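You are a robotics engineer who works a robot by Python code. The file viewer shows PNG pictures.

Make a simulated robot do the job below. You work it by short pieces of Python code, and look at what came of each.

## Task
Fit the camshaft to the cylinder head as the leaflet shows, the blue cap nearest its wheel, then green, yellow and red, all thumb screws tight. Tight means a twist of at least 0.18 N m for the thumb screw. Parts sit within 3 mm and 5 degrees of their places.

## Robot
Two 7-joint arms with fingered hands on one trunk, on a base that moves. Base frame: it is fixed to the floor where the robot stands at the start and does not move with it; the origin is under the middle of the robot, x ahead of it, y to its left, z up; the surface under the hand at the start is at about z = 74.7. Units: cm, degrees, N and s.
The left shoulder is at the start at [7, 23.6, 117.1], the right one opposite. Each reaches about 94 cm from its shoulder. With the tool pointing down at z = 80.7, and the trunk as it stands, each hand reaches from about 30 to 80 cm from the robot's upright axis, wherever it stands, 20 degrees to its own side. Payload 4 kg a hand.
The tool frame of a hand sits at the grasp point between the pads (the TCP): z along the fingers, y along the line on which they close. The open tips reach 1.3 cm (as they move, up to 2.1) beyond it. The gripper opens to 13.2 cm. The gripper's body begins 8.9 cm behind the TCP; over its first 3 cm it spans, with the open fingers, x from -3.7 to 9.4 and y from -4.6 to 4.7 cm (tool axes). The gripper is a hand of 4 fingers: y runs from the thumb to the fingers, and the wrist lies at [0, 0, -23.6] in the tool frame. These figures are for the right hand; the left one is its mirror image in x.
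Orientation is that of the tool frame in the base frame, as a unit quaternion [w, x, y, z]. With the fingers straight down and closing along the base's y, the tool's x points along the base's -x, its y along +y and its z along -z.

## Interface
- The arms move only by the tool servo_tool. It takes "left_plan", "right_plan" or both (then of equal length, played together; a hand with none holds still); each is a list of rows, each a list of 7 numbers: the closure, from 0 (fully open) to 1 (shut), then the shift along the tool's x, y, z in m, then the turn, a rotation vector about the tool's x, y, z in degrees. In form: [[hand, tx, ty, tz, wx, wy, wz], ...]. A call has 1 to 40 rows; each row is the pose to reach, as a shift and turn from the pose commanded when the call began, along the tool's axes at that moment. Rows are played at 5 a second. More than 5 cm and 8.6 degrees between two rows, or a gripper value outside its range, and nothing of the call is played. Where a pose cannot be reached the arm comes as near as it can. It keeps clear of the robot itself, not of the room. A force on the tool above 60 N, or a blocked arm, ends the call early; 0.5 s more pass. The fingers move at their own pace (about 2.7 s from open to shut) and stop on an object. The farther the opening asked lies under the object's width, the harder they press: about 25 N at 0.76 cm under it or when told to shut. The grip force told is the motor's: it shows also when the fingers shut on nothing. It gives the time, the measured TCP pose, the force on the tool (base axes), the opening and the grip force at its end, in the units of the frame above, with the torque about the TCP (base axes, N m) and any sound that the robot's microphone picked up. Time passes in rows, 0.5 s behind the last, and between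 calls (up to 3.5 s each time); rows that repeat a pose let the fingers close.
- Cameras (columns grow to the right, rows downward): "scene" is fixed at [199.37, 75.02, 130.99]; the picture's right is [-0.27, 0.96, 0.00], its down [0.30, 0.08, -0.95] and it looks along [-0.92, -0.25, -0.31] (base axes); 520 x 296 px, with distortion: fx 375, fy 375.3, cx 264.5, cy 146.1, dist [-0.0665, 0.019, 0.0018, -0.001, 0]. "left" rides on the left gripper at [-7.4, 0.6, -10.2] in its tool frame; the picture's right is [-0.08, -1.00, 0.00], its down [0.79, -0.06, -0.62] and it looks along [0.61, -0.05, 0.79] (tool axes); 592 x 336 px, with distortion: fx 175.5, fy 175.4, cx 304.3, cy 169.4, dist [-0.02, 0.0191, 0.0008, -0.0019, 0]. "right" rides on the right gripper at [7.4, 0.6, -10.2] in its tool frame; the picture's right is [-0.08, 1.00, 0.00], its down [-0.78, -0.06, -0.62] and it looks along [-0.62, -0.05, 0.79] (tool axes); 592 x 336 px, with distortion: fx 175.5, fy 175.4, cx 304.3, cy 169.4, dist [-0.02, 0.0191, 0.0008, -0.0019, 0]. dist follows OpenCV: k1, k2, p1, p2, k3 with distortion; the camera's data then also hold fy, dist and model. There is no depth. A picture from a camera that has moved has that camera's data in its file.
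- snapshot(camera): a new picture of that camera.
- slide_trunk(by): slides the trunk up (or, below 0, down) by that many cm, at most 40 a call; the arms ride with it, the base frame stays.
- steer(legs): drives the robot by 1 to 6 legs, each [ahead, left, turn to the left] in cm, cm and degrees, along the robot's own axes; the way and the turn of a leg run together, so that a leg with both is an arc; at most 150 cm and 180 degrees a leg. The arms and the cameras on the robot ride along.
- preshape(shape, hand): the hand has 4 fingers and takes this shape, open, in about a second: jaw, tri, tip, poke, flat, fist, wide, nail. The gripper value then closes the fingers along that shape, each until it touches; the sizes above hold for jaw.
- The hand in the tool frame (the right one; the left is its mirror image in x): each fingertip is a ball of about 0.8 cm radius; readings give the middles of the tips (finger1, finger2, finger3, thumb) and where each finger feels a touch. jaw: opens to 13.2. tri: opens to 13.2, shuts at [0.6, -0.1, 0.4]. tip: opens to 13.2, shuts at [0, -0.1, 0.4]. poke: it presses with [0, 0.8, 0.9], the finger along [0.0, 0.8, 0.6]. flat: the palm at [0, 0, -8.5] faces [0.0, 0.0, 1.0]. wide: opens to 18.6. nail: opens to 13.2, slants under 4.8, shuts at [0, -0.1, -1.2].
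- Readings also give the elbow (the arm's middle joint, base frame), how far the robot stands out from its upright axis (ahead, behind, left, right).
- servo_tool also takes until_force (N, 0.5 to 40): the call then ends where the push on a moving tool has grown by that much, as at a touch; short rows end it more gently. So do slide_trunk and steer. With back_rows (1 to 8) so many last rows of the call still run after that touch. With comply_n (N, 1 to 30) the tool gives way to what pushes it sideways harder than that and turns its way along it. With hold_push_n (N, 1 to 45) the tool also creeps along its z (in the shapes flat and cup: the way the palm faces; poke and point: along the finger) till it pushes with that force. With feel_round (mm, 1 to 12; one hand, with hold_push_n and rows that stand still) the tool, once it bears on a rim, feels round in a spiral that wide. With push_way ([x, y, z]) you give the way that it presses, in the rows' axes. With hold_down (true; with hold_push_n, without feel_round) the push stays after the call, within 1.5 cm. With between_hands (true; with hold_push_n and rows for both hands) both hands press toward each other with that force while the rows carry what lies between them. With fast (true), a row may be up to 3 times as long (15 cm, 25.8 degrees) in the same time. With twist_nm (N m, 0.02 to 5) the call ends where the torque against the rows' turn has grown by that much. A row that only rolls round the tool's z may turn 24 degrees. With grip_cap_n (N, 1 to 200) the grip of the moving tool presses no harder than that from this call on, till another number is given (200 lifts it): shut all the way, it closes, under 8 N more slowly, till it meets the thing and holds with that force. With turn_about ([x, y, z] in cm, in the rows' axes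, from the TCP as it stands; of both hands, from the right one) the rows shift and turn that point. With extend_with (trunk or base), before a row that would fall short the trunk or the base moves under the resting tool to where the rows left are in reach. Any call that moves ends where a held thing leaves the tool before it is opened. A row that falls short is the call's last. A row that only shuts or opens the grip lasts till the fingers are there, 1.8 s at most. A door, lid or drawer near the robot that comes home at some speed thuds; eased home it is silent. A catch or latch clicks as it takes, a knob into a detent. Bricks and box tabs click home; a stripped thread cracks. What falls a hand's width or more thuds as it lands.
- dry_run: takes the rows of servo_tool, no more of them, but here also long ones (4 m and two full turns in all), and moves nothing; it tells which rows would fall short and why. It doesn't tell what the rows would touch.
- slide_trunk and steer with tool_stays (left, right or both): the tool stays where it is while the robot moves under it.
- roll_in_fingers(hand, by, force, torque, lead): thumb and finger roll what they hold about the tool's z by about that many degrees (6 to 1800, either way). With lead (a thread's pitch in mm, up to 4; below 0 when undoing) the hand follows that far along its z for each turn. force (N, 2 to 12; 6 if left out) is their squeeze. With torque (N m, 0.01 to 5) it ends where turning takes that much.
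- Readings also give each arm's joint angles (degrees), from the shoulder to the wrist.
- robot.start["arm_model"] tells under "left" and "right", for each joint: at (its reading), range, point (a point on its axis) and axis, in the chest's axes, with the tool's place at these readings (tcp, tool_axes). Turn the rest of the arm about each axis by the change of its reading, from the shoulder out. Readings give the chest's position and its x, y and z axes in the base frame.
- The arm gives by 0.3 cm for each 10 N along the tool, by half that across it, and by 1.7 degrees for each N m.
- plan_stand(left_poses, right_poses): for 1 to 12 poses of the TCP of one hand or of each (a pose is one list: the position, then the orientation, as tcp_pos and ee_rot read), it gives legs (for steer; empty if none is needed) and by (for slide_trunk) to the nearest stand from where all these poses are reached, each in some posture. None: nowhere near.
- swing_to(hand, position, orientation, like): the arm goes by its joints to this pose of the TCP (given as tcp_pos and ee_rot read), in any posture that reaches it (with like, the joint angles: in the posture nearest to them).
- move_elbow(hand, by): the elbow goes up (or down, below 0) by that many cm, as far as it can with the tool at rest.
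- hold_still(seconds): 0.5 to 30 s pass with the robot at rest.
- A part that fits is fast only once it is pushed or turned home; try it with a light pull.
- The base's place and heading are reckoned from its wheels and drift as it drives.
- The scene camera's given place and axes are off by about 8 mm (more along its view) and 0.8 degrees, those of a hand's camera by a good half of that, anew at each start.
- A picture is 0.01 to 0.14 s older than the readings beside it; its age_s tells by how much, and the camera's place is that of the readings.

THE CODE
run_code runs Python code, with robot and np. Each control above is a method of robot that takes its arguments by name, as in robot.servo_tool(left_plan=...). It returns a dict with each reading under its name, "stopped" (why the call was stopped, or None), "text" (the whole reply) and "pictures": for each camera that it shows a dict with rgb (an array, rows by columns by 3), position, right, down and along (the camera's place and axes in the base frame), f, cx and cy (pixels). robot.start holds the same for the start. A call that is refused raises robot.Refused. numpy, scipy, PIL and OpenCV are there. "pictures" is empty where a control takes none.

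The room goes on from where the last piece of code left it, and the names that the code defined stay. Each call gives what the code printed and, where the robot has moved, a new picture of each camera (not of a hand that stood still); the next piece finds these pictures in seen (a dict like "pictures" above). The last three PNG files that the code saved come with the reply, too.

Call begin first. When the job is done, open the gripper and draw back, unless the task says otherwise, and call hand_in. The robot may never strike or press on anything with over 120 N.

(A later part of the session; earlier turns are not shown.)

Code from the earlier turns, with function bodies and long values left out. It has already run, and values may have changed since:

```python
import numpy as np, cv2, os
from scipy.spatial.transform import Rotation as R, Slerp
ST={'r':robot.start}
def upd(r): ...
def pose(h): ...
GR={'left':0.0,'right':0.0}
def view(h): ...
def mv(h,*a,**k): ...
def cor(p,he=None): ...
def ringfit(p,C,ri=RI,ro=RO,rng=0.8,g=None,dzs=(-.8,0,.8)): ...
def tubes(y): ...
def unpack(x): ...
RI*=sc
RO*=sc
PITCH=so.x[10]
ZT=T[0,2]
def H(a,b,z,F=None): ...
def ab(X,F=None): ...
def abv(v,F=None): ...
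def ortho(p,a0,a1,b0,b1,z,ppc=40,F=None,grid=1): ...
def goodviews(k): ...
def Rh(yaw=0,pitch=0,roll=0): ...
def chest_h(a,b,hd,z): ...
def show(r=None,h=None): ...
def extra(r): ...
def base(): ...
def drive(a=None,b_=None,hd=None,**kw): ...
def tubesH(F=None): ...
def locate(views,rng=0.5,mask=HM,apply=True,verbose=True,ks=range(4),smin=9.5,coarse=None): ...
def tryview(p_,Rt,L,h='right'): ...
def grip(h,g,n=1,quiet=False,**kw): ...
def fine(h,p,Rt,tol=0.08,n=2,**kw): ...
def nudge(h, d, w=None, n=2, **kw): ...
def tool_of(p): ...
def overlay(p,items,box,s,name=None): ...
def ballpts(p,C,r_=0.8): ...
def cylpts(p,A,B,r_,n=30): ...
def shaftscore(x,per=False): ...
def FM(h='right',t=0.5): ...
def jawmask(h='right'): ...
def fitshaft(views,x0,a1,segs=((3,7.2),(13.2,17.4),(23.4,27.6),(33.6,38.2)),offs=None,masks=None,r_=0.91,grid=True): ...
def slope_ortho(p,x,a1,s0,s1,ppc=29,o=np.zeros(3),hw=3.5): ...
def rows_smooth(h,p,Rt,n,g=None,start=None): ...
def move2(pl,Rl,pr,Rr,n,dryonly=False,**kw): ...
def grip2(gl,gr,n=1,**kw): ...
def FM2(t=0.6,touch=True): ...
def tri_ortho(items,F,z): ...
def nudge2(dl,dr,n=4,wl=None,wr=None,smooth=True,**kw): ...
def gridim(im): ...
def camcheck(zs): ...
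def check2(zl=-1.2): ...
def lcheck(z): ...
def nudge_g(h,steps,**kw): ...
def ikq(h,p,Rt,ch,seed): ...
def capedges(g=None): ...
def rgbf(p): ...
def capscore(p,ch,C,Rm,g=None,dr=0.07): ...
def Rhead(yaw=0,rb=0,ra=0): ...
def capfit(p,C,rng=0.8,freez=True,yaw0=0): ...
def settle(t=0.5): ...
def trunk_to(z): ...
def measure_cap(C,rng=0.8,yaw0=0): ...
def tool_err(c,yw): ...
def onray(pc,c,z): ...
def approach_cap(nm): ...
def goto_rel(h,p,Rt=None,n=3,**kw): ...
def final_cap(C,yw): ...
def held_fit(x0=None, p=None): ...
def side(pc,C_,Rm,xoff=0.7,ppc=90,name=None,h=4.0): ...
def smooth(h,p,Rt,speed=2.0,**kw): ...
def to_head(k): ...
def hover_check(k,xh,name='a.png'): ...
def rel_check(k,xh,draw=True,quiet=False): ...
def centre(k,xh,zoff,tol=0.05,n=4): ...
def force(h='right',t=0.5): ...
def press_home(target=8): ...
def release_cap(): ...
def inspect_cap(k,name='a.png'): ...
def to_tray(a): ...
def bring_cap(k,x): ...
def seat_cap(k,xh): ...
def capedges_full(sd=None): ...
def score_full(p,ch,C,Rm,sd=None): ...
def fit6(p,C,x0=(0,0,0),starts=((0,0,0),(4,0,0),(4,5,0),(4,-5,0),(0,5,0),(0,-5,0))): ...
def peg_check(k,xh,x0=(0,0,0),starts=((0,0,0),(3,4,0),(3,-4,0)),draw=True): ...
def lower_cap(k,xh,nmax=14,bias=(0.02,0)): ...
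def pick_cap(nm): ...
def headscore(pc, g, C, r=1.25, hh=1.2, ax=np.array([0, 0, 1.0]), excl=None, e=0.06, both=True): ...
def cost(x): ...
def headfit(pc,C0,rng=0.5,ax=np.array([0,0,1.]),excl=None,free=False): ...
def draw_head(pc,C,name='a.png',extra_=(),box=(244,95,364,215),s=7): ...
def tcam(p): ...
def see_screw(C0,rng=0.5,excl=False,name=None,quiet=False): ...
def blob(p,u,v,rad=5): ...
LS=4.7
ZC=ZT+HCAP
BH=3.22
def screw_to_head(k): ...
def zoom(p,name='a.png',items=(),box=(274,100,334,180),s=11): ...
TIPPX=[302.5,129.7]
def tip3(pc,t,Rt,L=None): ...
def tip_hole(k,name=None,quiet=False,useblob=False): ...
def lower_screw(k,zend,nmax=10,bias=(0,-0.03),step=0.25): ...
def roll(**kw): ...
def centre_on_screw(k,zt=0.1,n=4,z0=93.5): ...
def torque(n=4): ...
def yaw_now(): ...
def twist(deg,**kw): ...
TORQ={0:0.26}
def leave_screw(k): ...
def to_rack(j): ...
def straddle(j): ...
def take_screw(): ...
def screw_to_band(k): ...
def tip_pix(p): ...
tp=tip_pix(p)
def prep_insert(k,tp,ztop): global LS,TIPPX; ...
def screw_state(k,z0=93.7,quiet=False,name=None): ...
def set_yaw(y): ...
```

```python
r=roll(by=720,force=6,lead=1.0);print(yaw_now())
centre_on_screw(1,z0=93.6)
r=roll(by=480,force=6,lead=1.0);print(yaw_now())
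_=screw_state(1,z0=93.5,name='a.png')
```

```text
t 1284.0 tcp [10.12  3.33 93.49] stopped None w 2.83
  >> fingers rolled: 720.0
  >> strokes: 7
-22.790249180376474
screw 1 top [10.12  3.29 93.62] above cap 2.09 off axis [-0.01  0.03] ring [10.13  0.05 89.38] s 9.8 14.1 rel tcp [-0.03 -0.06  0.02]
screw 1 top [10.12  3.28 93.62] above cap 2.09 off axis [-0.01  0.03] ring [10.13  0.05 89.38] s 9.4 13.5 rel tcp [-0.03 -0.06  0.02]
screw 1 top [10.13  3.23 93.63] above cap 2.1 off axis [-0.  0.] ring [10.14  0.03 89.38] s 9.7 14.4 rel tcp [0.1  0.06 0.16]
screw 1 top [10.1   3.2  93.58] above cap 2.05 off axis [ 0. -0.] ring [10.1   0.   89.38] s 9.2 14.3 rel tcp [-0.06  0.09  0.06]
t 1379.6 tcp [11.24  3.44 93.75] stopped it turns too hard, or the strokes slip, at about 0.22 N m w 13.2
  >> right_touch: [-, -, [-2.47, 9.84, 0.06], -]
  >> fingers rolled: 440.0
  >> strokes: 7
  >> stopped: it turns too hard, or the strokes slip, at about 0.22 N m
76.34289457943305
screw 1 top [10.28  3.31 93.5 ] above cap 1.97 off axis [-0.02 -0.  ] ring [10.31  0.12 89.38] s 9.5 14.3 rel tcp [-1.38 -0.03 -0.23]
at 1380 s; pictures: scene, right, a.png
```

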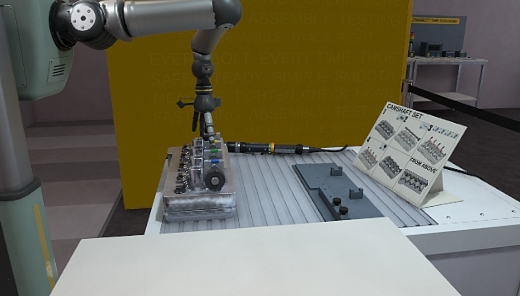

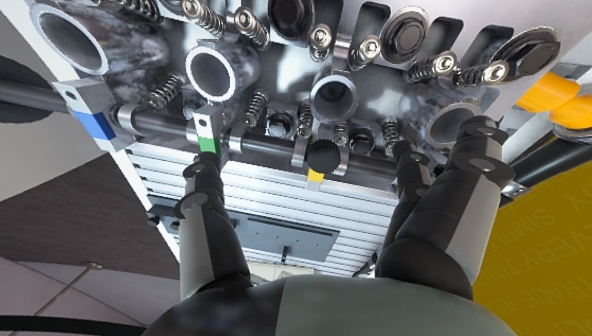

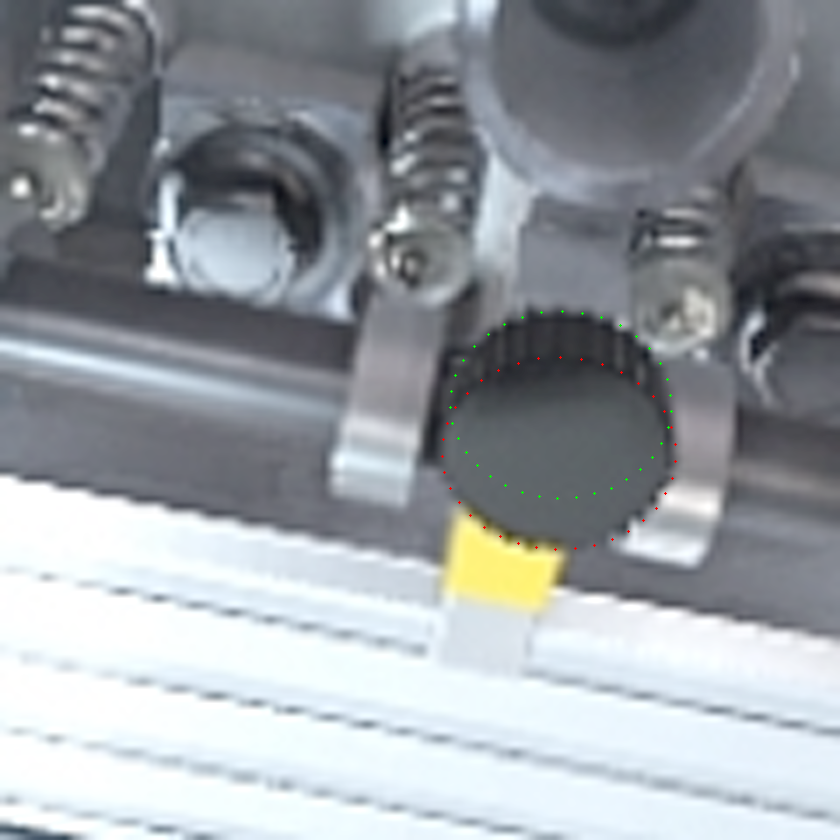

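```python
print(torque(3));show(h='right')
GR['right']=0.0
r=upd(robot.servo_tool(right_plan=[[0.,0,0,-0.002*i,0,0,-2.5*i] for i in range(1,7)],until_force=6));show(r,'right')
r=nudge('right',[0,0,1.5],n=3);show(r,'right')
set_yaw(0);grip('right',0.66,1,quiet=True);show(h='right')
```

```text
(array([21.51,  4.16, -4.93]), array([ 0.03, -0.8 , -0.45]))
t 1381.7 stopped None
  right ab [11.84  3.48 93.57] z [ 0.13  0.01 -0.99] y [-0.96 -0.23 -0.13] F [21.05  3.49 -4.9 ] M [ 0.02 -0.76 -0.42] w 13.2 g 0.1 J [-20, 99, 0, 119, -75, -1, 97]
  >> right_touch: [-, -, [-2.55, 10.38, -0.29], -]
t 1382.7 stopped stopped in row 3 (right hand): the force on the tool changed by as much as was asked; the commanded pose now lies on the row's line, as far along as the tool got
  right ab [12.96  3.82 93.36] z [ 0.17  0.02 -0.99] y [-0.96 -0.24 -0.17] F [18.3   2.57 -1.9 ] M [ 0.02 -0.47 -0.33] w 13.2 g 0.2 J [-23, 101, 0, 119, -74, 0, 97]
  >> right_touch: [-, -, [-2.66, 11.39, -1.35], -]
  >> stopped in row 3 (right hand): the force on the tool changed by as much as was asked; the commanded pose now lies on the row's line, as far along as the tool got
t 1383.8 stopped None
  right ab [11.64  3.51 95.22] z [ 0.13  0.02 -0.99] y [-0.96 -0.26 -0.13] F [-0.42 -1.02 -0.1 ] M [-0.02 -0.02  0.  ] w 13.2 g 0.0 J [-16, 106, -7, 121, -69, 4, 97]
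t 1389.3 stopped None
  right ab [11.65  3.7  95.02] z [ 0.  0. -1.] y [-0. -1. -0.] F [ 0.69 -1.27  0.7 ] M [-0.   -0.02 -0.01] w 4.48 g 0.0 J [-3, 114, -28, 125, -51, 3, 21]
at 1389 s; pictures: scene, right
```

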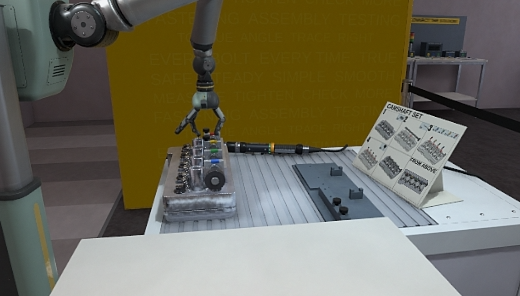

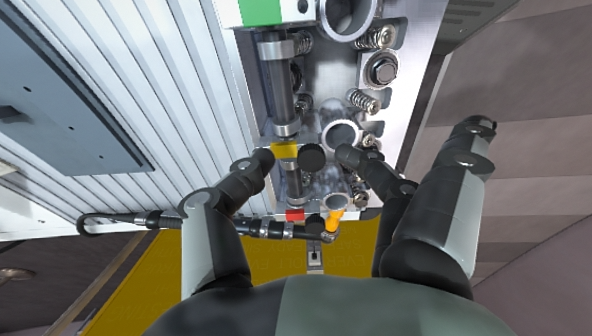

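```python
def goto_screw(k,yaw,z0=93.5):
    Rt=R.from_euler('z',-yaw,degrees=True)*Rh(180)
    mv('right',H(k*PITCH,BH,z0+2.2),Rt,astep=8)
    c2,rel=screw_state(k,z0=z0)
    nudge('right',[rel[0],rel[1],0],n=2)
    r=nudge('right',[0,0,rel[2]-0.12],n=5,until_force=4)
    if r['stopped']: show(r,'right');raise RuntimeError('touch')
    return centre_on_screw(k,z0=z0)
def tighten(ymax=42,target=0.255,step=4):
    f0,m0=torque(4)
    grip('right',1.0,1,grip_cap_n=25,quiet=True);f,m=torque(2);print('zero',m0,'gripped',f,m,ST['r']['right_gripper_width'])
    assert 2.0<ST['r']['right_gripper_width']<2.7
    log=[]
    while yaw_now()+step<=ymax:
        r=twist(step,twist_nm=0.2);f,m=torque(3)
        if m[2]>target-0.02: f2,m2=torque(4);m=(3*m+4*m2)/7
        tc=ST['r'].get('right_touch');log.append((yaw_now(),m[2]))
        print(round(yaw_now(),1),'F',f,'Mz',round(m[2],3),'w',ST['r']['right_gripper_width'],r['stopped'],[x is not None for x in tc] if tc else tc)
        if 'heard' in r['text']: extra(r);break
        if tc and (tc[0] is not None or tc[2] is not None): print('SPARE FINGER');break
        if m[2]>target: break
    return log
goto_screw(1,-35)
log=tighten()
```

```text
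screw 1 top [10.19  3.17 93.41] above cap 1.88 off axis [ 0. -0.] ring [10.19 -0.03 89.38] s 10.0 14.4 rel tcp [ 0.02  0.05 -2.49]
screw 1 top [10.17  3.18 93.47] above cap 1.94 off axis [-0.02  0.02] ring [10.19 -0.04 89.38] s 10.2 13.3 rel tcp [-0.02 -0.04  0.19]
zero [-0.01  0.   -0.  ] gripped [0.91 0.65 0.5 ] [-0.03 -0.02 -0.01] 2.12
-31.5 F [-1.44  0.91  0.2 ] Mz 0.163 w 2.12 None [False, True, False, True]
-27.4 F [-1.25  0.06 -0.87] Mz 0.21 w 2.12 None [False, True, False, True]
-23.4 F [-1.13  0.37 -0.03] Mz 0.167 w 2.12 None [False, True, False, True]
-19.5 F [-1.19 -2.2   0.37] Mz 0.213 w 2.12 None [False, True, False, True]
-15.4 F [-2.16  0.05 -0.57] Mz 0.227 w 2.12 None [False, True, False, True]
-11.6 F [-1.54  0.29 -1.1 ] Mz 0.246 w 2.12 None [False, True, False, True]
-7.6 F [-1.01  3.17 -2.13] Mz 0.24 w 2.12 None [False, True, False, True]
-3.7 F [-0.43  2.34 -0.87] Mz 0.25 w 2.12 None [False, True, False, True]
0.3 F [-1.67  0.69 -3.07] Mz 0.269 w 2.12 None [False, True, False, True]
at 1427 s; pictures: scene, right
```

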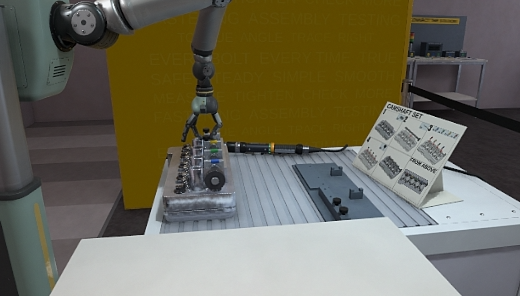

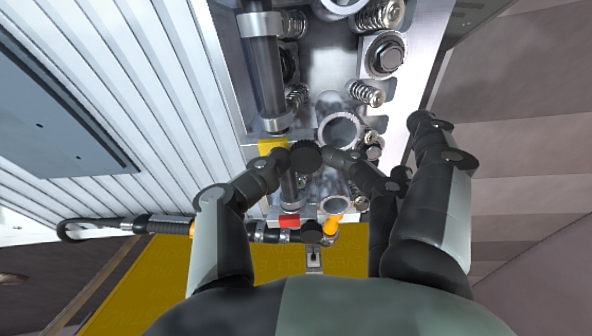

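```python
TORQ[1]=0.265
grip('right',0.66,1,quiet=True);nudge('right',[0,0,2.6],n=4)
goto_screw(0,-10)
log=tighten(step=2.5,target=0.25)
```

```text
screw 0 top [ 0.07  3.19 93.46] above cap 1.93 off axis [-0.    0.01] ring [ 0.07 -0.02 89.38] s 10.8 18.3 rel tcp [ 0.15  0.3  -2.36]
screw 0 top [ 0.04  3.28 93.45] above cap 1.92 off axis [-0.    0.01] ring [ 0.04  0.08 89.38] s 11.6 13.8 rel tcp [-0.2  -0.29  0.35]
screw 0 top [ 0.04  3.33 93.46] above cap 1.93 off axis [-0.    0.02] ring [ 0.04  0.11 89.38] s 11.0 14.3 rel tcp [-0.1   0.09  0.2 ]
screw 0 top [ 0.03  3.24 93.43] above cap 1.91 off axis [-0.  0.] ring [ 0.03  0.03 89.38] s 11.7 15.0 rel tcp [0.05 0.09 0.14]
zero [-0.   -0.    0.01] gripped [ 0.1  -0.34 -0.05] [-0.02 -0.01  0.05] 2.27
-7.8 F [-0.01  0.05  0.03] Mz 0.057 w 2.27 None [False, True, False, True]
-5.1 F [-1.16  1.59  0.5 ] Mz 0.14 w 2.27 None [False, True, False, True]
-3.0 F [ 1.22 -0.34 -0.77] Mz 0.153 w 2.27 None [False, True, False, True]
-0.4 F [ 1.01 -0.01 -0.4 ] Mz 0.177 w 2.26 None [False, True, False, True]
2.0 F [-1.28  0.94 -0.07] Mz 0.21 w 2.24 None [False, True, False, True]
4.6 F [-1.32 -0.21  0.13] Mz 0.233 w 2.19 None [False, True, False, True]
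6.8 F [-1.35  0.52  0.23] Mz 0.267 w 2.15 None [False, True, False, True]
at 1461 s; pictures: scene, right
```

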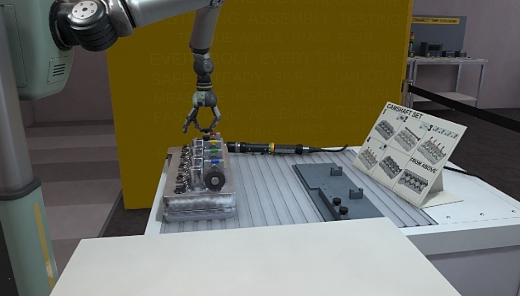

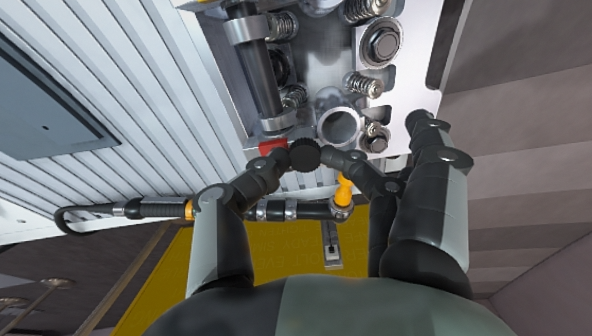

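```python
leave_screw(0);to_rack(2);C=straddle(2)
```

```text
open [-0.18  0.09 -0.3 ] [-0.    0.01  0.  ] 4.67
t 1477.7 stopped None
  right ab [41.49 42.12 83.44] z [-0.01 -0.   -1.  ] y [-0.01 -1.    0.  ] F [0.85 0.12 0.4 ] M [-0.03 -0.01 -0.02] w 4.67 g 0.0 J [-5, 106, -72, 34, -33, 69, -36]
head [41.67 42.17 80.87] 7.8 tcp [41.8  42.2  83.44] rel [-0.13 -0.04 -2.57]
head [41.72 42.16 80.87] 7.8 tcp [41.56 42.18 82.25] rel [ 0.16 -0.02 -1.38]
head [41.59 42.05 80.87] 7.4 tcp [41.64 41.95 80.85] rel [-0.04  0.1   0.02]
at 1482 s; pictures: scene, right, left, a.png
```

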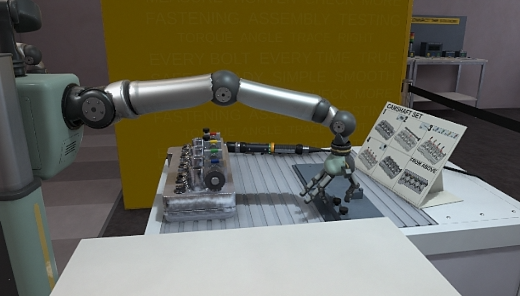

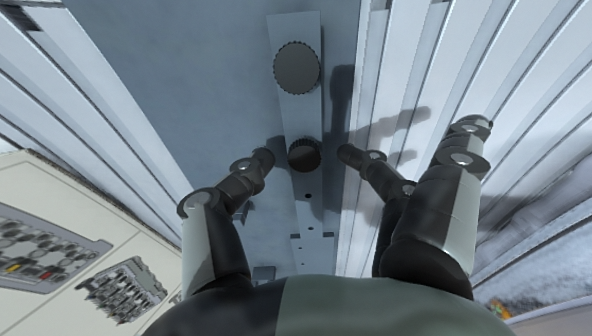

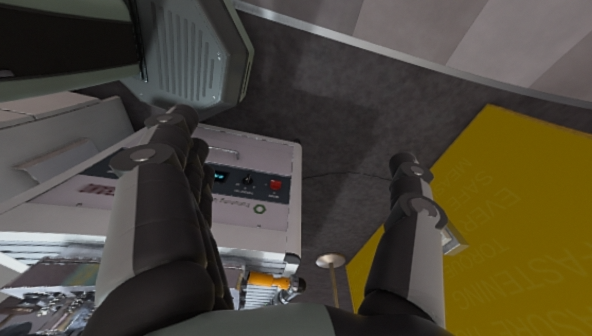

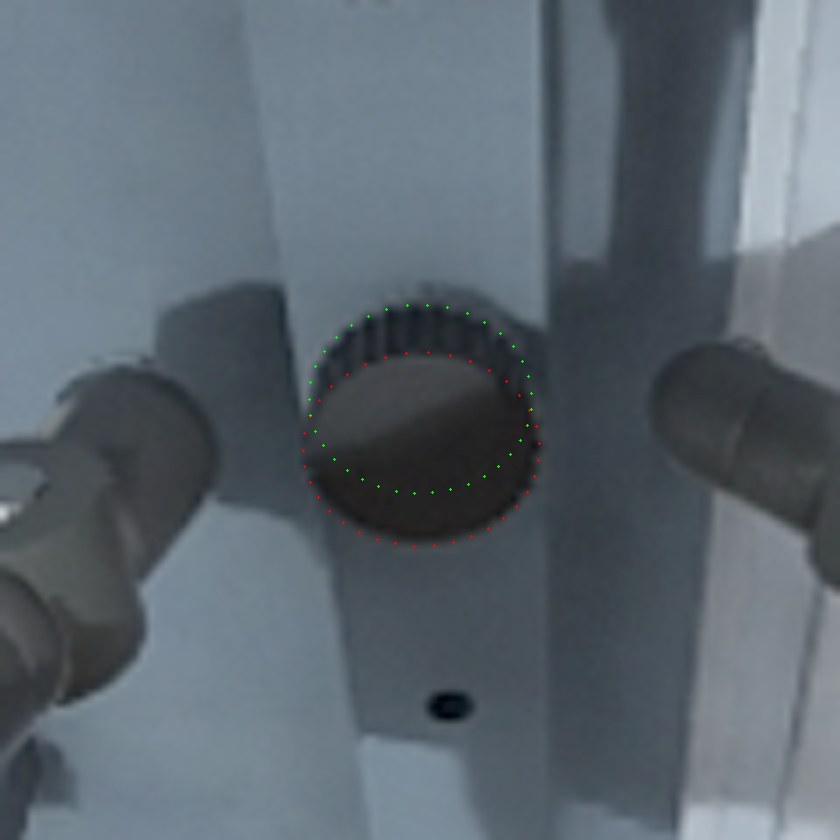

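```python
take_screw();screw_to_band(2);p=view('right');_=zoom(p);tp=tip_pix(p)
```

```text
g 1.0 w 2.21 f 14.0 [[2.25, 9.16, -0.36], [0.03, 1.85, 0.5], [-2.26, 9.18, -0.31], [0.07, -2.0, 0.31]]
  >> right_touch: [-, [-0.1, 1.3, 0.53], -, [-0.07, -1.28, 0.36]]
closed F [-0.19 -0.35  0.8 ] [-0.   -0.01 -0.02] 2.21
t 1490.5 stopped None
  right ab [41.63 42.09 87.36] z [-0.01 -0.   -1.  ] y [-0. -1.  0.] F [ 0.23  0.22 -0.9 ] M [0.01 0.03 0.  ] w 2.17 g 13.6 J [-4, 110, -74, 36, -34, 71, -36]
  >> right_touch: [-, [-0.1, 1.25, 0.47], -, [-0.15, -1.29, 0.33]]
t 1503.6 stopped None
  right ab [21.42  5.23 98.14] z [ 0.01 -0.   -1.  ] y [ 0. -1.  0.] F [-0.48  0.37 -0.7 ] M [-0.02  0.   -0.05] w 2.13 g 14.2 J [27, 124, -60, 132, -50, 5, 9]
  >> right_touch: [-, [-0.12, 1.24, 0.55], -, [-0.08, -1.36, 0.33]]
[[0.2 0.2 0.2 0.1 0.1 0.1 0.1 0.1 0.1 0.1 0.1 0.1 0.1 0.1]
 [0.1 0.1 0.  0.  0.  0.  0.  0.  0.  0.  0.  0.  0.  0.1]
 [0.  0.  0.  0.  0.  0.  0.  0.  0.  0.  0.  0.  0.  0.1]
 [0.  0.  0.  0.  0.  0.  0.  0.  0.  0.  0.  0.  0.1 0.1]
 [0.  0.  0.  0.  0.  0.  0.1 0.1 0.1 0.1 0.1 0.1 0.1 0.1]
 [0.  0.  0.  0.  0.1 0.2 0.4 0.4 0.4 0.3 0.1 0.1 0.1 0.1]
 [0.  0.  0.  0.1 0.3 0.5 0.7 0.8 0.7 0.5 0.3 0.2 0.1 0.2]
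 [0.  0.  0.  0.2 0.5 0.8 0.9 1.  0.9 0.7 0.5 0.3 0.2 0.2]
 [0.  0.  0.  0.2 0.6 0.9 1.  1.  1.  0.9 0.6 0.3 0.2 0.2]
 [0.  0.  0.  0.2 0.6 0.9 1.  1.  1.  0.9 0.6 0.4 0.2 0.2]
 [0.  0.  0.  0.2 0.6 0.9 1.  1.  1.  0.9 0.7 0.4 0.3 0.3]]
[[ 72  75  82  87  93  99 102 107 110 112 114 115 118 120]
 [126 125 125 123 126 124 121 121 121 118 118 113 114 113]
 [119 118 120 119 118 118 118 118 116 114 112 110 110 108]
 [117 117 115 117 116 116 117 118 115 113 109 105 103 104]
 [116 117 117 118 116 118 118 120 119 115 108 102 102 101]
 [117 116 115 116 115 121 118 118 123 119 107  97  96  98]
 [116 116 115 116 135 187 131 116 121 118 105  95  93  92]
 [116 115 117 119 161 216 137 117 125 114 101  95  93  90]
 [115 116 115 118 163 218 141 114 127 116 103  94  89  88]
 [114 116 116 118 153 214 147 114 127 119 102  92  89  87]
 [116 117 118 117 141 214 156 115 129 128 104  93  90  89]]
tip 303.0 130.3 width 6.2
at 1504 s; pictures: scene, right, left, b.png, a.png
```

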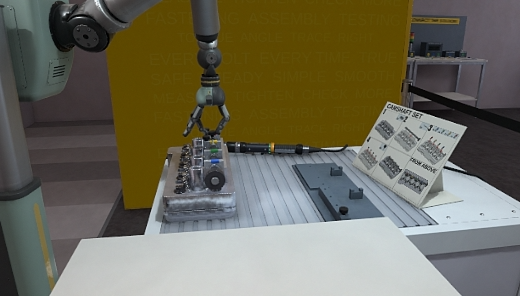

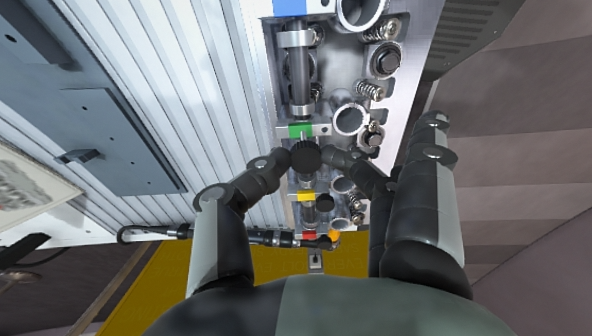

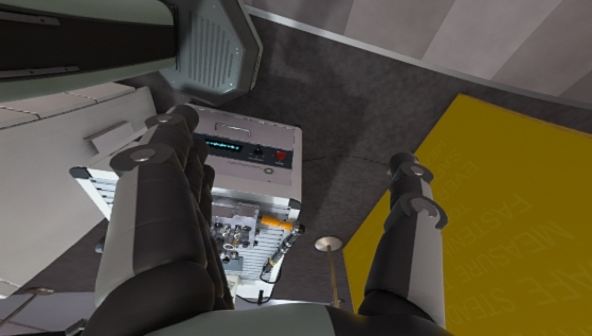

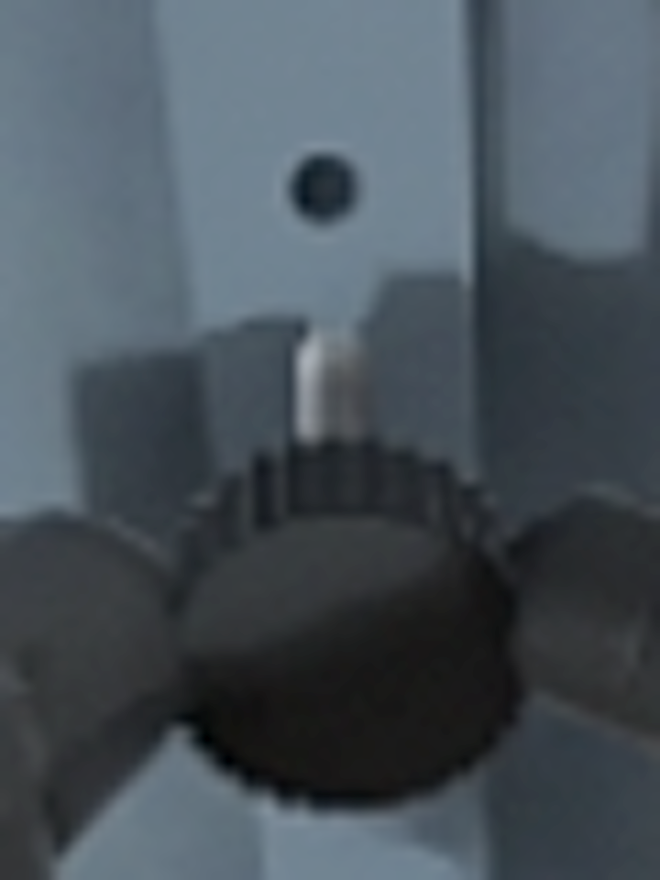

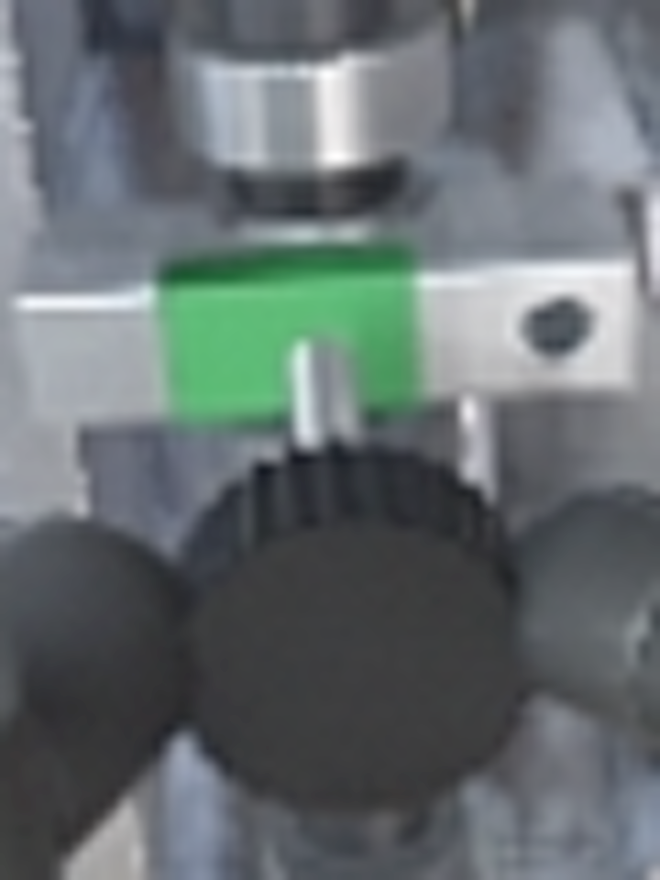

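```python
prep_insert(2,tp,0.02)
e,f=lower_screw(2,-0.35)
```

```text
tip in tool [-0.16 -0.1   4.72] head [-0.22  0.05  0.02] axis [ 0.02  0.03 -1.  ] turn [-1.61  0.96  0.  ]
  blob-capfit [ 0.   -0.06  0.  ] 6.3
tcp [20.74  3.01 98.01] cap [20.62  5.39 91.66] 0.2 6.5 tip-hole [-0.02 -0.17  1.76]
  blob-capfit [ 0.   -0.05  0.  ] 6.4
tcp [20.59  3.12 97.75] cap [20.5   5.41 91.72] 0.4 7.0 tip-hole [-0.04 -0.06  1.5 ]
  blob-capfit [-0.   -0.05  0.  ] 6.5
tcp [20.69  3.15 97.61] cap [20.56  5.42 91.66] 0.1 6.9 tip-hole [ 0.01 -0.05  1.36]
tip-hole [ 0.01 -0.05  1.36] F [-0.02 -0.89 -1.7 ] w 2.12 14.0
tip-hole [-0.04 -0.03  1.03] F [ 0.13 -0.18 -0.4 ] w 2.13 14.3
tip-hole [ 0.04 -0.04  0.47] F [ 1.16  0.06 -0.2 ] w 2.13 14.4
tip-hole [ 0.07 -0.04  0.46] F [-0.14 -0.27 -0.1 ] w 2.13 14.2
tip-hole [-0.    0.12  0.08] F [-0.14 -0.04  0.8 ] w 2.13 14.4
tip-hole [-0.01 -0.08  0.04] F [-0.81 -0.03  0.6 ] w 2.13 13.8
tip-hole [-0.03 -0.01 -0.19] F [-1.08 -0.11 -0.8 ] w 2.13 14.5
tip-hole [-0.02 -0.08 -0.52] F [ 0.43 -0.68  0.  ] w 2.13 14.4
at 1526 s; pictures: scene, right, b.png, a.png
```

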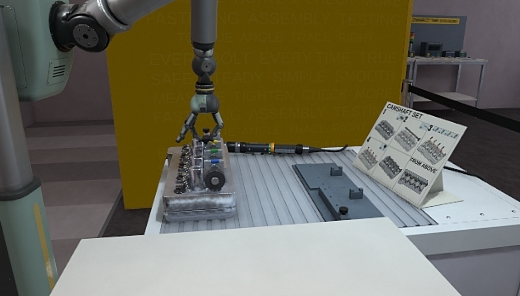

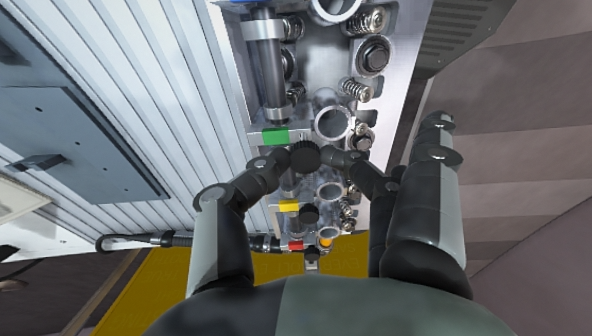

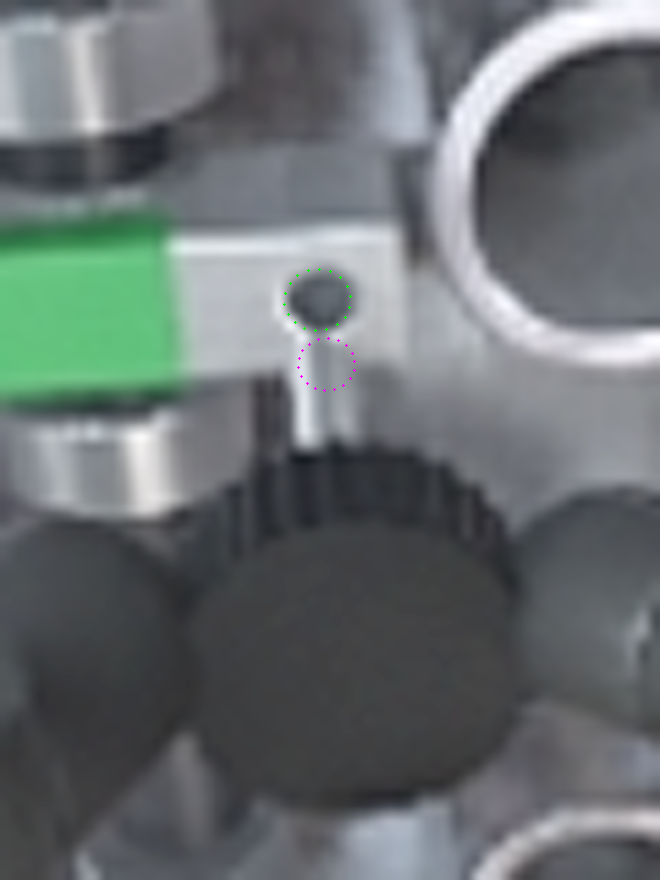

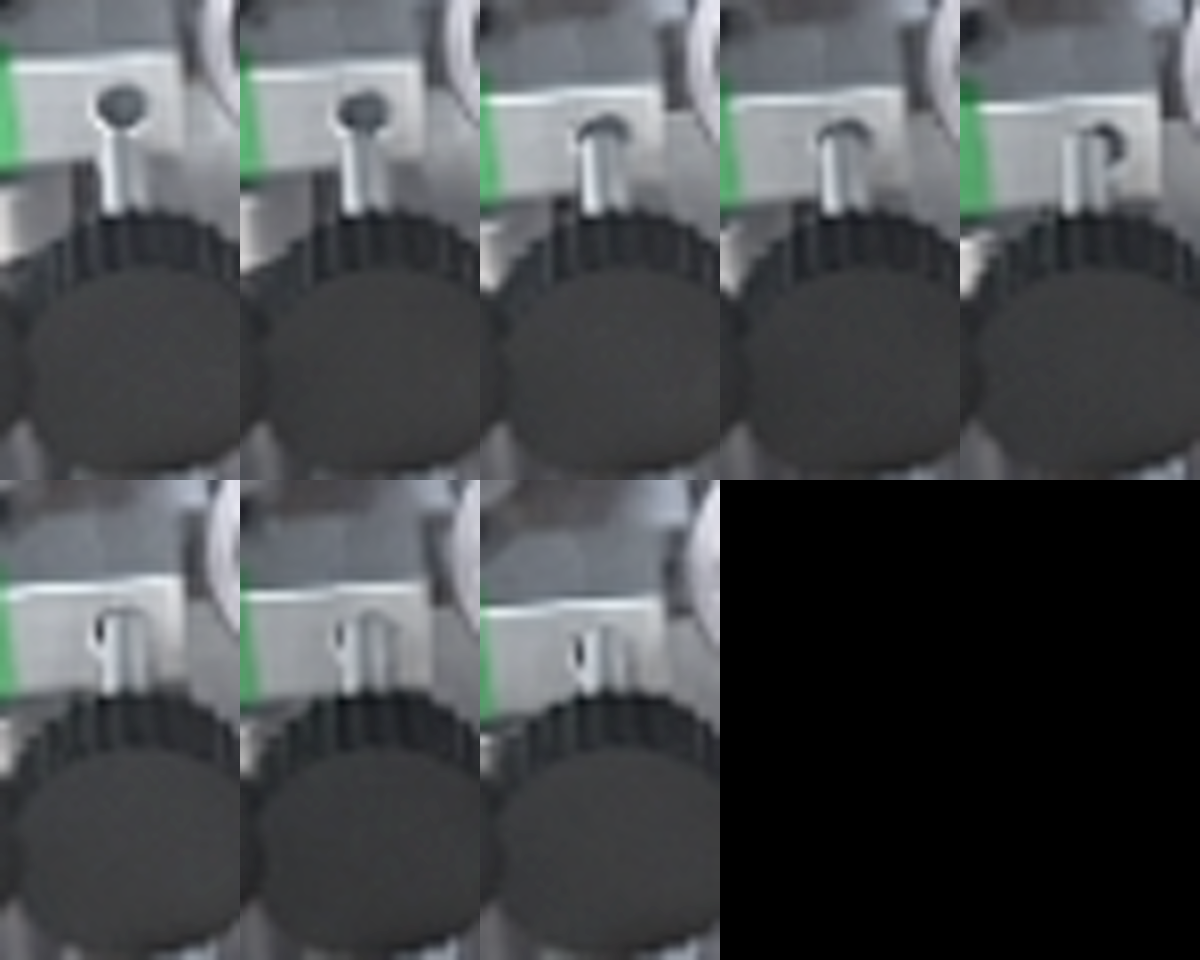

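```python
e,f=lower_screw(2,-2.6,nmax=12,bias=(0,-0.04),step=0.27)
show(h='right')
def turn_down(deg,dz=None,tq=0.12,per=12):
    n=max(1,int(np.ceil(abs(deg)/per)));dz=0.1*deg/360 if dz is None else dz
    return upd(robot.servo_tool(right_plan=[[float(GR['right']),0,0,float(dz*i/n/100),0,0,float(deg*i/n)] for i in range(1,n+1)],twist_nm=tq))
if f[2]>2 and e[2]<-2.0:
    r=turn_down(44,per=6);print(r['stopped'],yaw_now(),torque(2));extra(ST['r'])
```

```text
tip-hole [-0.02 -0.08 -0.52] F [-0.21  0.45 -0.6 ] w 2.13 14.0
tip-hole [-0.   -0.13 -0.59] F [0.09 0.18 0.4 ] w 2.13 14.2
tip-hole [-0.11 -0.13 -1.  ] F [-0.73 -0.75 -1.  ] w 2.13 14.3
tip-hole [-0.07  0.03 -1.19] F [-0.48  0.37 -0.2 ] w 2.13 14.2
tip-hole [-0.01 -0.13 -1.43] F [ 0.2  0.8 -0.1] w 2.13 14.3
tip-hole [ 0.   -0.01 -1.7 ] F [-0.41 -0.13  0.3 ] w 2.13 13.9
tip-hole [-0.09 -0.1  -2.01] F [-0.68 -0.66 -0.7 ] w 2.13 13.9
tip-hole [ 0.11 -0.11 -2.27] F [-1.18  1.41 -0.8 ] w 2.05 14.1
tip-hole [ 0.1  -0.11 -2.28] F [1.4  0.73 1.4 ] w 2.05 13.8
tip-hole [-0.   -0.05 -2.6 ] F [0.73 0.75 7.  ] w 2.09 13.7
t 1546.3 stopped None
  right ab [20.71  3.3  93.89] z [-0.   -0.02 -1.  ] y [ 0.   -1.    0.02] F [0.73 0.75 7.  ] M [-0.05  0.01  0.  ] w 2.09 g 13.7 J [25, 118, -63, 132, -47, -1, 10]
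  >> right_touch: [-, [-0.1, 1.27, 0.48], -, [-0.03, -1.24, 0.35]]
None 43.65026189124021 (array([-0.39, -2.45,  8.1 ]), array([-0.05,  0.03,  0.03]))
  >> right_touch: [-, [-0.12, 1.26, 0.59], -, [-0.09, -1.25, 0.31]]
at 1549 s; pictures: scene, right, a.png
```

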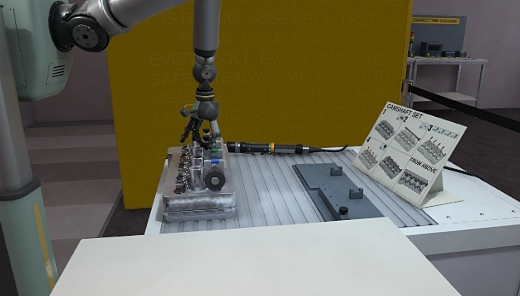

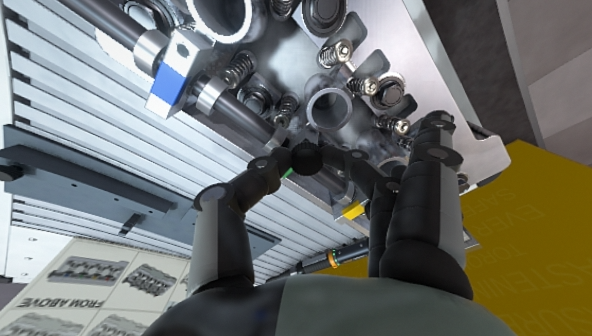

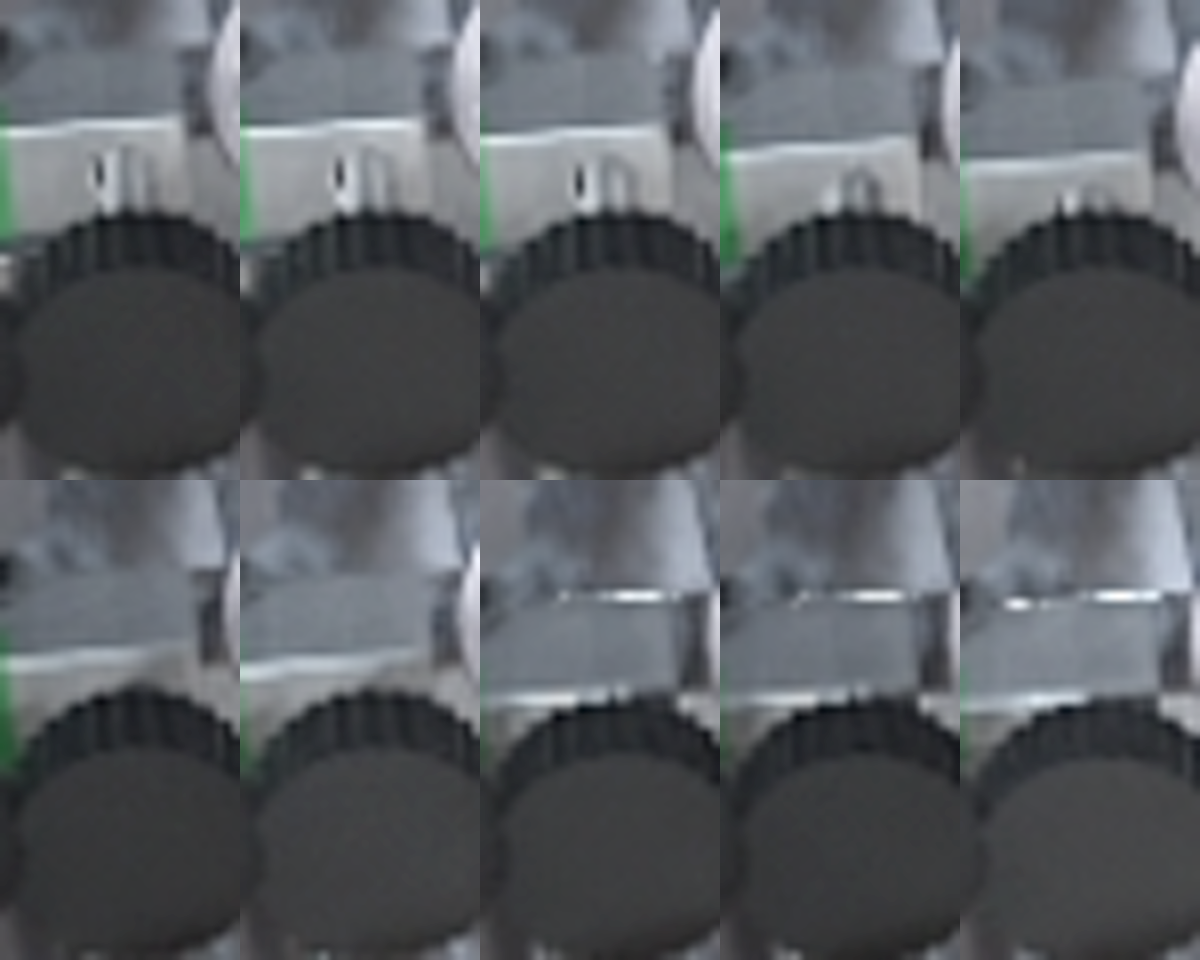

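```python
def recentre(k,zt,n=3):
    for i in range(n):
        C,rel,pc=see_screw(H(k*PITCH,BH,zt),0.5,quiet=True);Rt=pose('right')[1]
        d=rel-(abv(Rt.apply([0,-0.05,0]))+[0,0,0.1])
        if np.abs(d[:2]).max()<0.11 and abs(d[2])<0.15: break
        nudge('right',d*.85,n=2)
    return d
def spare():
    tc=ST['r'].get('right_touch');return bool(tc) and (tc[0] is not None or tc[2] is not None)
def back_to(y):
    Rt=R.from_euler('z',-y,degrees=True)*Rh(180);t,R0=pose('right');w=(R0.inv()*Rt).as_rotvec(degrees=True);n=int(max(1,np.ceil(np.linalg.norm(w)/8)))
    r=upd(robot.servo_tool(right_plan=[[float(GR['right']),0,0,0]+list(map(float,w*i/n)) for i in range(1,n+1)],until_force=6))
    if r['stopped']: show(r,'right');raise RuntimeError('touch going back')
TURN={2:44.,3:0.}
def strokes(k,y0,y1,nmax,push=0.0):
    for i in range(nmax):
        grip('right',0.68,1,quiet=True);back_to(y0)
        zt=max(93.47,93.87-0.1*TURN[k]/360);d=recentre(k,zt)
        grip('right',1.0,1,grip_cap_n=12,quiet=True);w=ST['r']['right_gripper_width']
        assert 1.95<w<2.75,w
        if push: nudge('right',[0,0,-push],n=1)
        ya=yaw_now();r=turn_down(y1-ya);f,m=torque(2);TURN[k]+=yaw_now()-ya
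        print(i,'d',d,'w',w,'turned',round(TURN[k]),'F',f,'Mz',round(m[2],3),r['stopped'],'J',np.round(r['right_joint angles']).astype(int).tolist())
        if 'heard' in r['text']: extra(r);break
        if spare(): print('SPARE');break
        if r['stopped'] or m[2]>0.08: break
strokes(2,-90,42,4,push=0.06)
grip('right',0.68,1,quiet=True);back_to(0);_=screw_state(2,name='a.png')
```

```text
0 d [0.05 0.03 0.02] w 2.26 turned 176 F [-0.11  1.3   1.65] Mz 0.025 None J [25, 116, -62, 132, -50, -4, 55]
1 d [ 0.05 -0.09 -0.15] w 2.2 turned 308 F [-2.22 -2.61  1.1 ] Mz 0.035 None J [26, 117, -63, 132, -49, -3, 53]
2 d [0.02 0.05 0.09] w 2.12 turned 439 F [-2.93 -2.24  1.65] Mz 0.02 None J [26, 116, -63, 132, -49, -3, 53]
3 d [0.07 0.04 0.1 ] w 2.27 turned 572 F [-2.51  3.07  1.95] Mz 0.015 None J [26, 116, -63, 132, -50, -4, 54]
screw 2 top [20.49  3.16 93.69] above cap 2.16 off axis [-0.   -0.01] ring [20.49 -0.04 89.38] s 9.7 14.1 rel tcp [-0.05  0.02  0.41]
at 1607 s; pictures: scene, right, a.png
```

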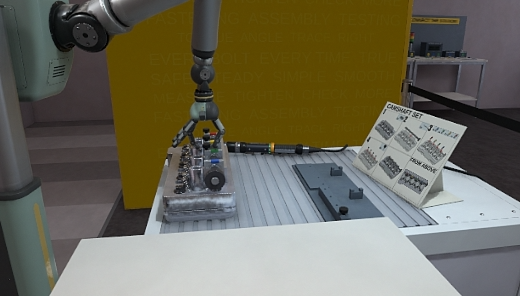

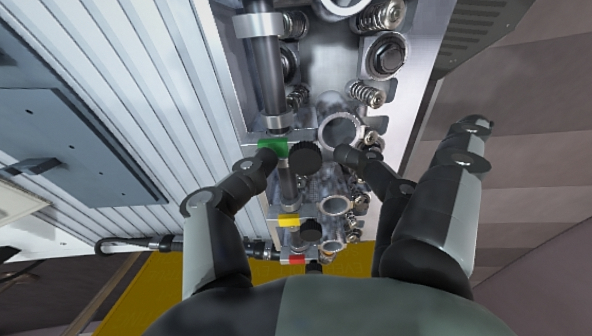

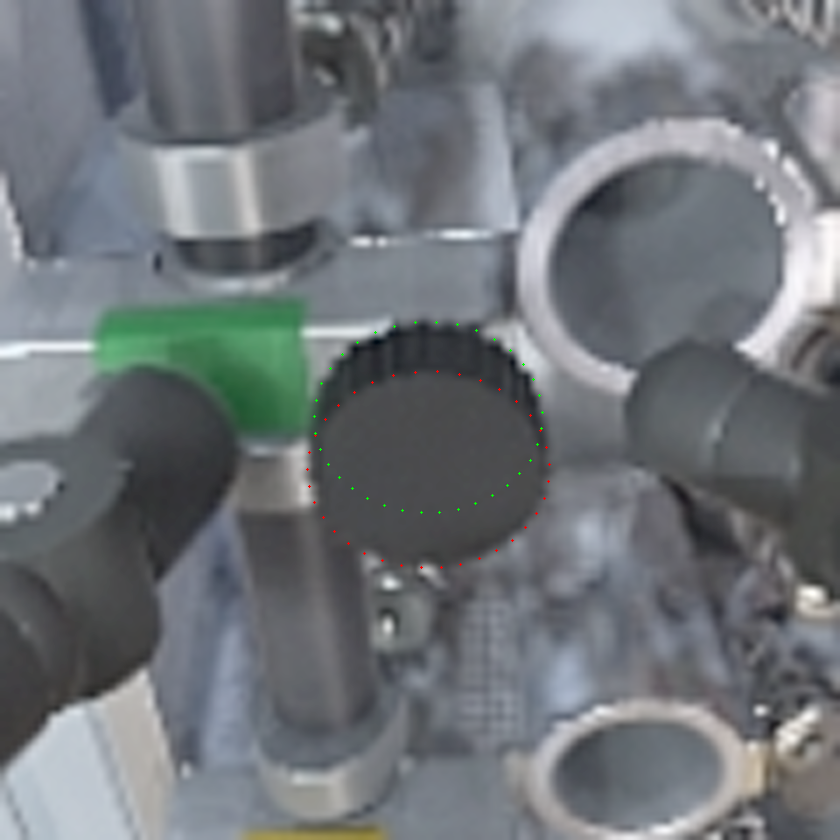

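```python
strokes(2,-90,42,10)
grip('right',0.68,1,quiet=True);back_to(0);_=screw_state(2,z0=93.5,name='a.png')
```

```text
0 d [-0.    0.04  0.11] w 2.08 turned 705 F [-2.18  0.47 -0.5 ] Mz 0.035 None J [27, 116, -64, 132, -49, -4, 54]
1 d [-0.09  0.06  0.06] w 2.22 turned 836 F [-2.86  2.18  0.25] Mz 0.005 None J [26, 116, -63, 132, -49, -3, 54]
2 d [-0.01  0.02 -0.03] w 2.32 turned 968 F [-0.67 -2.24  0.25] Mz 0.045 None J [26, 116, -63, 132, -50, -3, 54]
3 d [ 0.04 -0.    0.11] w 2.26 turned 1100 F [-0.38 -1.04 -0.4 ] Mz 0.03 None J [27, 116, -64, 132, -49, -3, 53]
4 d [ 0.03 -0.04 -0.07] w 2.17 turned 1232 F [ 0.58 -2.23 -0.3 ] Mz 0.025 None J [27, 116, -63, 132, -49, -3, 54]
5 d [0.04 0.03 0.02] w 2.23 turned 1364 F [-3.8   1.27  0.05] Mz 0.01 None J [27, 116, -64, 132, -49, -4, 53]
6 d [ 0.05  0.1  -0.02] w 2.32 turned 1492 F [ 0.97  0.34 -0.3 ] Mz 0.05 stopped in row 12 (right hand): the torque grew by the amount asked; the commanded pose is now the measured one J [26, 116, -63, 132, -49, -4, 50]
screw 2 top [20.39  3.32 93.48] above cap 1.95 off axis [0.   0.01] ring [20.39  0.11 89.38] s 9.8 14.4 rel tcp [-0.08  0.11  0.16]
at 1694 s; pictures: scene, a.png
```

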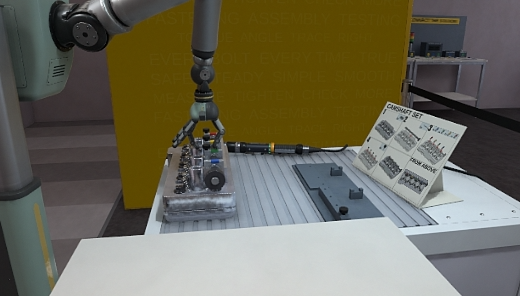

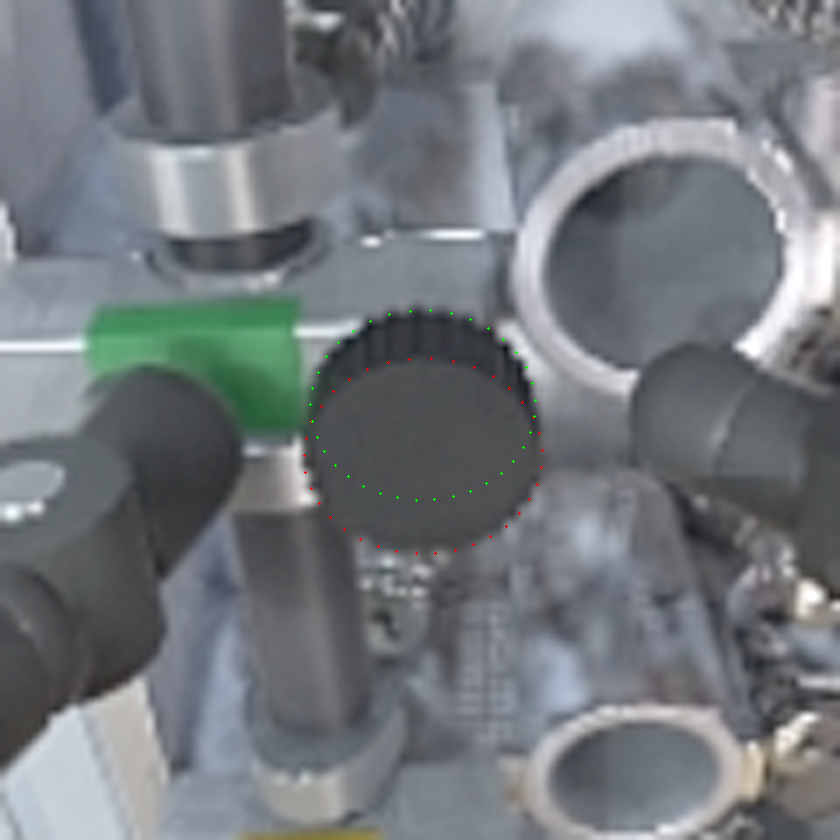

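```python
back_to(-40);centre_on_screw(2)
log=tighten(step=4)
```

```text
screw 2 top [20.54  3.22 93.43] above cap 1.9 off axis [-0.03  0.05] ring [20.57 -0.03 89.38] s 10.4 12.4 rel tcp [-0.17  0.15  0.08]
screw 2 top [20.36  3.24 93.43] above cap 1.9 off axis [-0.01  0.01] ring [20.37  0.02 89.38] s 9.8 12.0 rel tcp [ 0.01 -0.04  0.13]
zero [ 0.   -0.02 -0.01] gripped [-0.75  0.4   0.35] [ 0.01 -0.01 -0.03] 2.39
-36.2 F [ 0.44  1.12 -0.37] Mz 0.03 w 2.28 None [False, True, False, True]
-32.1 F [ 1.39  0.21 -0.43] Mz 0.153 w 2.28 None [False, True, False, True]
-28.4 F [ 0.02  0.03 -0.37] Mz 0.173 w 2.32 None [False, True, False, True]
-24.3 F [0.96 0.25 0.17] Mz 0.173 w 2.32 None [False, True, False, True]
-20.3 F [ 1.11  0.17 -0.33] Mz 0.167 w 2.26 None [False, True, False, True]
-16.2 F [0.95 0.37 1.67] Mz 0.167 w 2.26 None [False, True, False, True]
-12.2 F [-2.45  0.01  2.07] Mz 0.21 w 2.26 None [False, True, False, True]
-8.2 F [ 0.03  0.13 -0.13] Mz 0.207 w 2.26 None [False, True, False, True]
-4.2 F [ 1.36 -0.07 -0.1 ] Mz 0.237 w 2.26 None [False, True, False, True]
-0.5 F [-0.01  2.91  0.47] Mz 0.24 w 2.26 None [False, True, False, True]
3.5 F [0.96 3.19 1.23] Mz 0.243 w 2.26 None [False, True, False, True]
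7.7 F [0.96 3.9  0.33] Mz 0.277 w 2.26 None [False, True, False, True]
at 1736 s; pictures: scene, right
```

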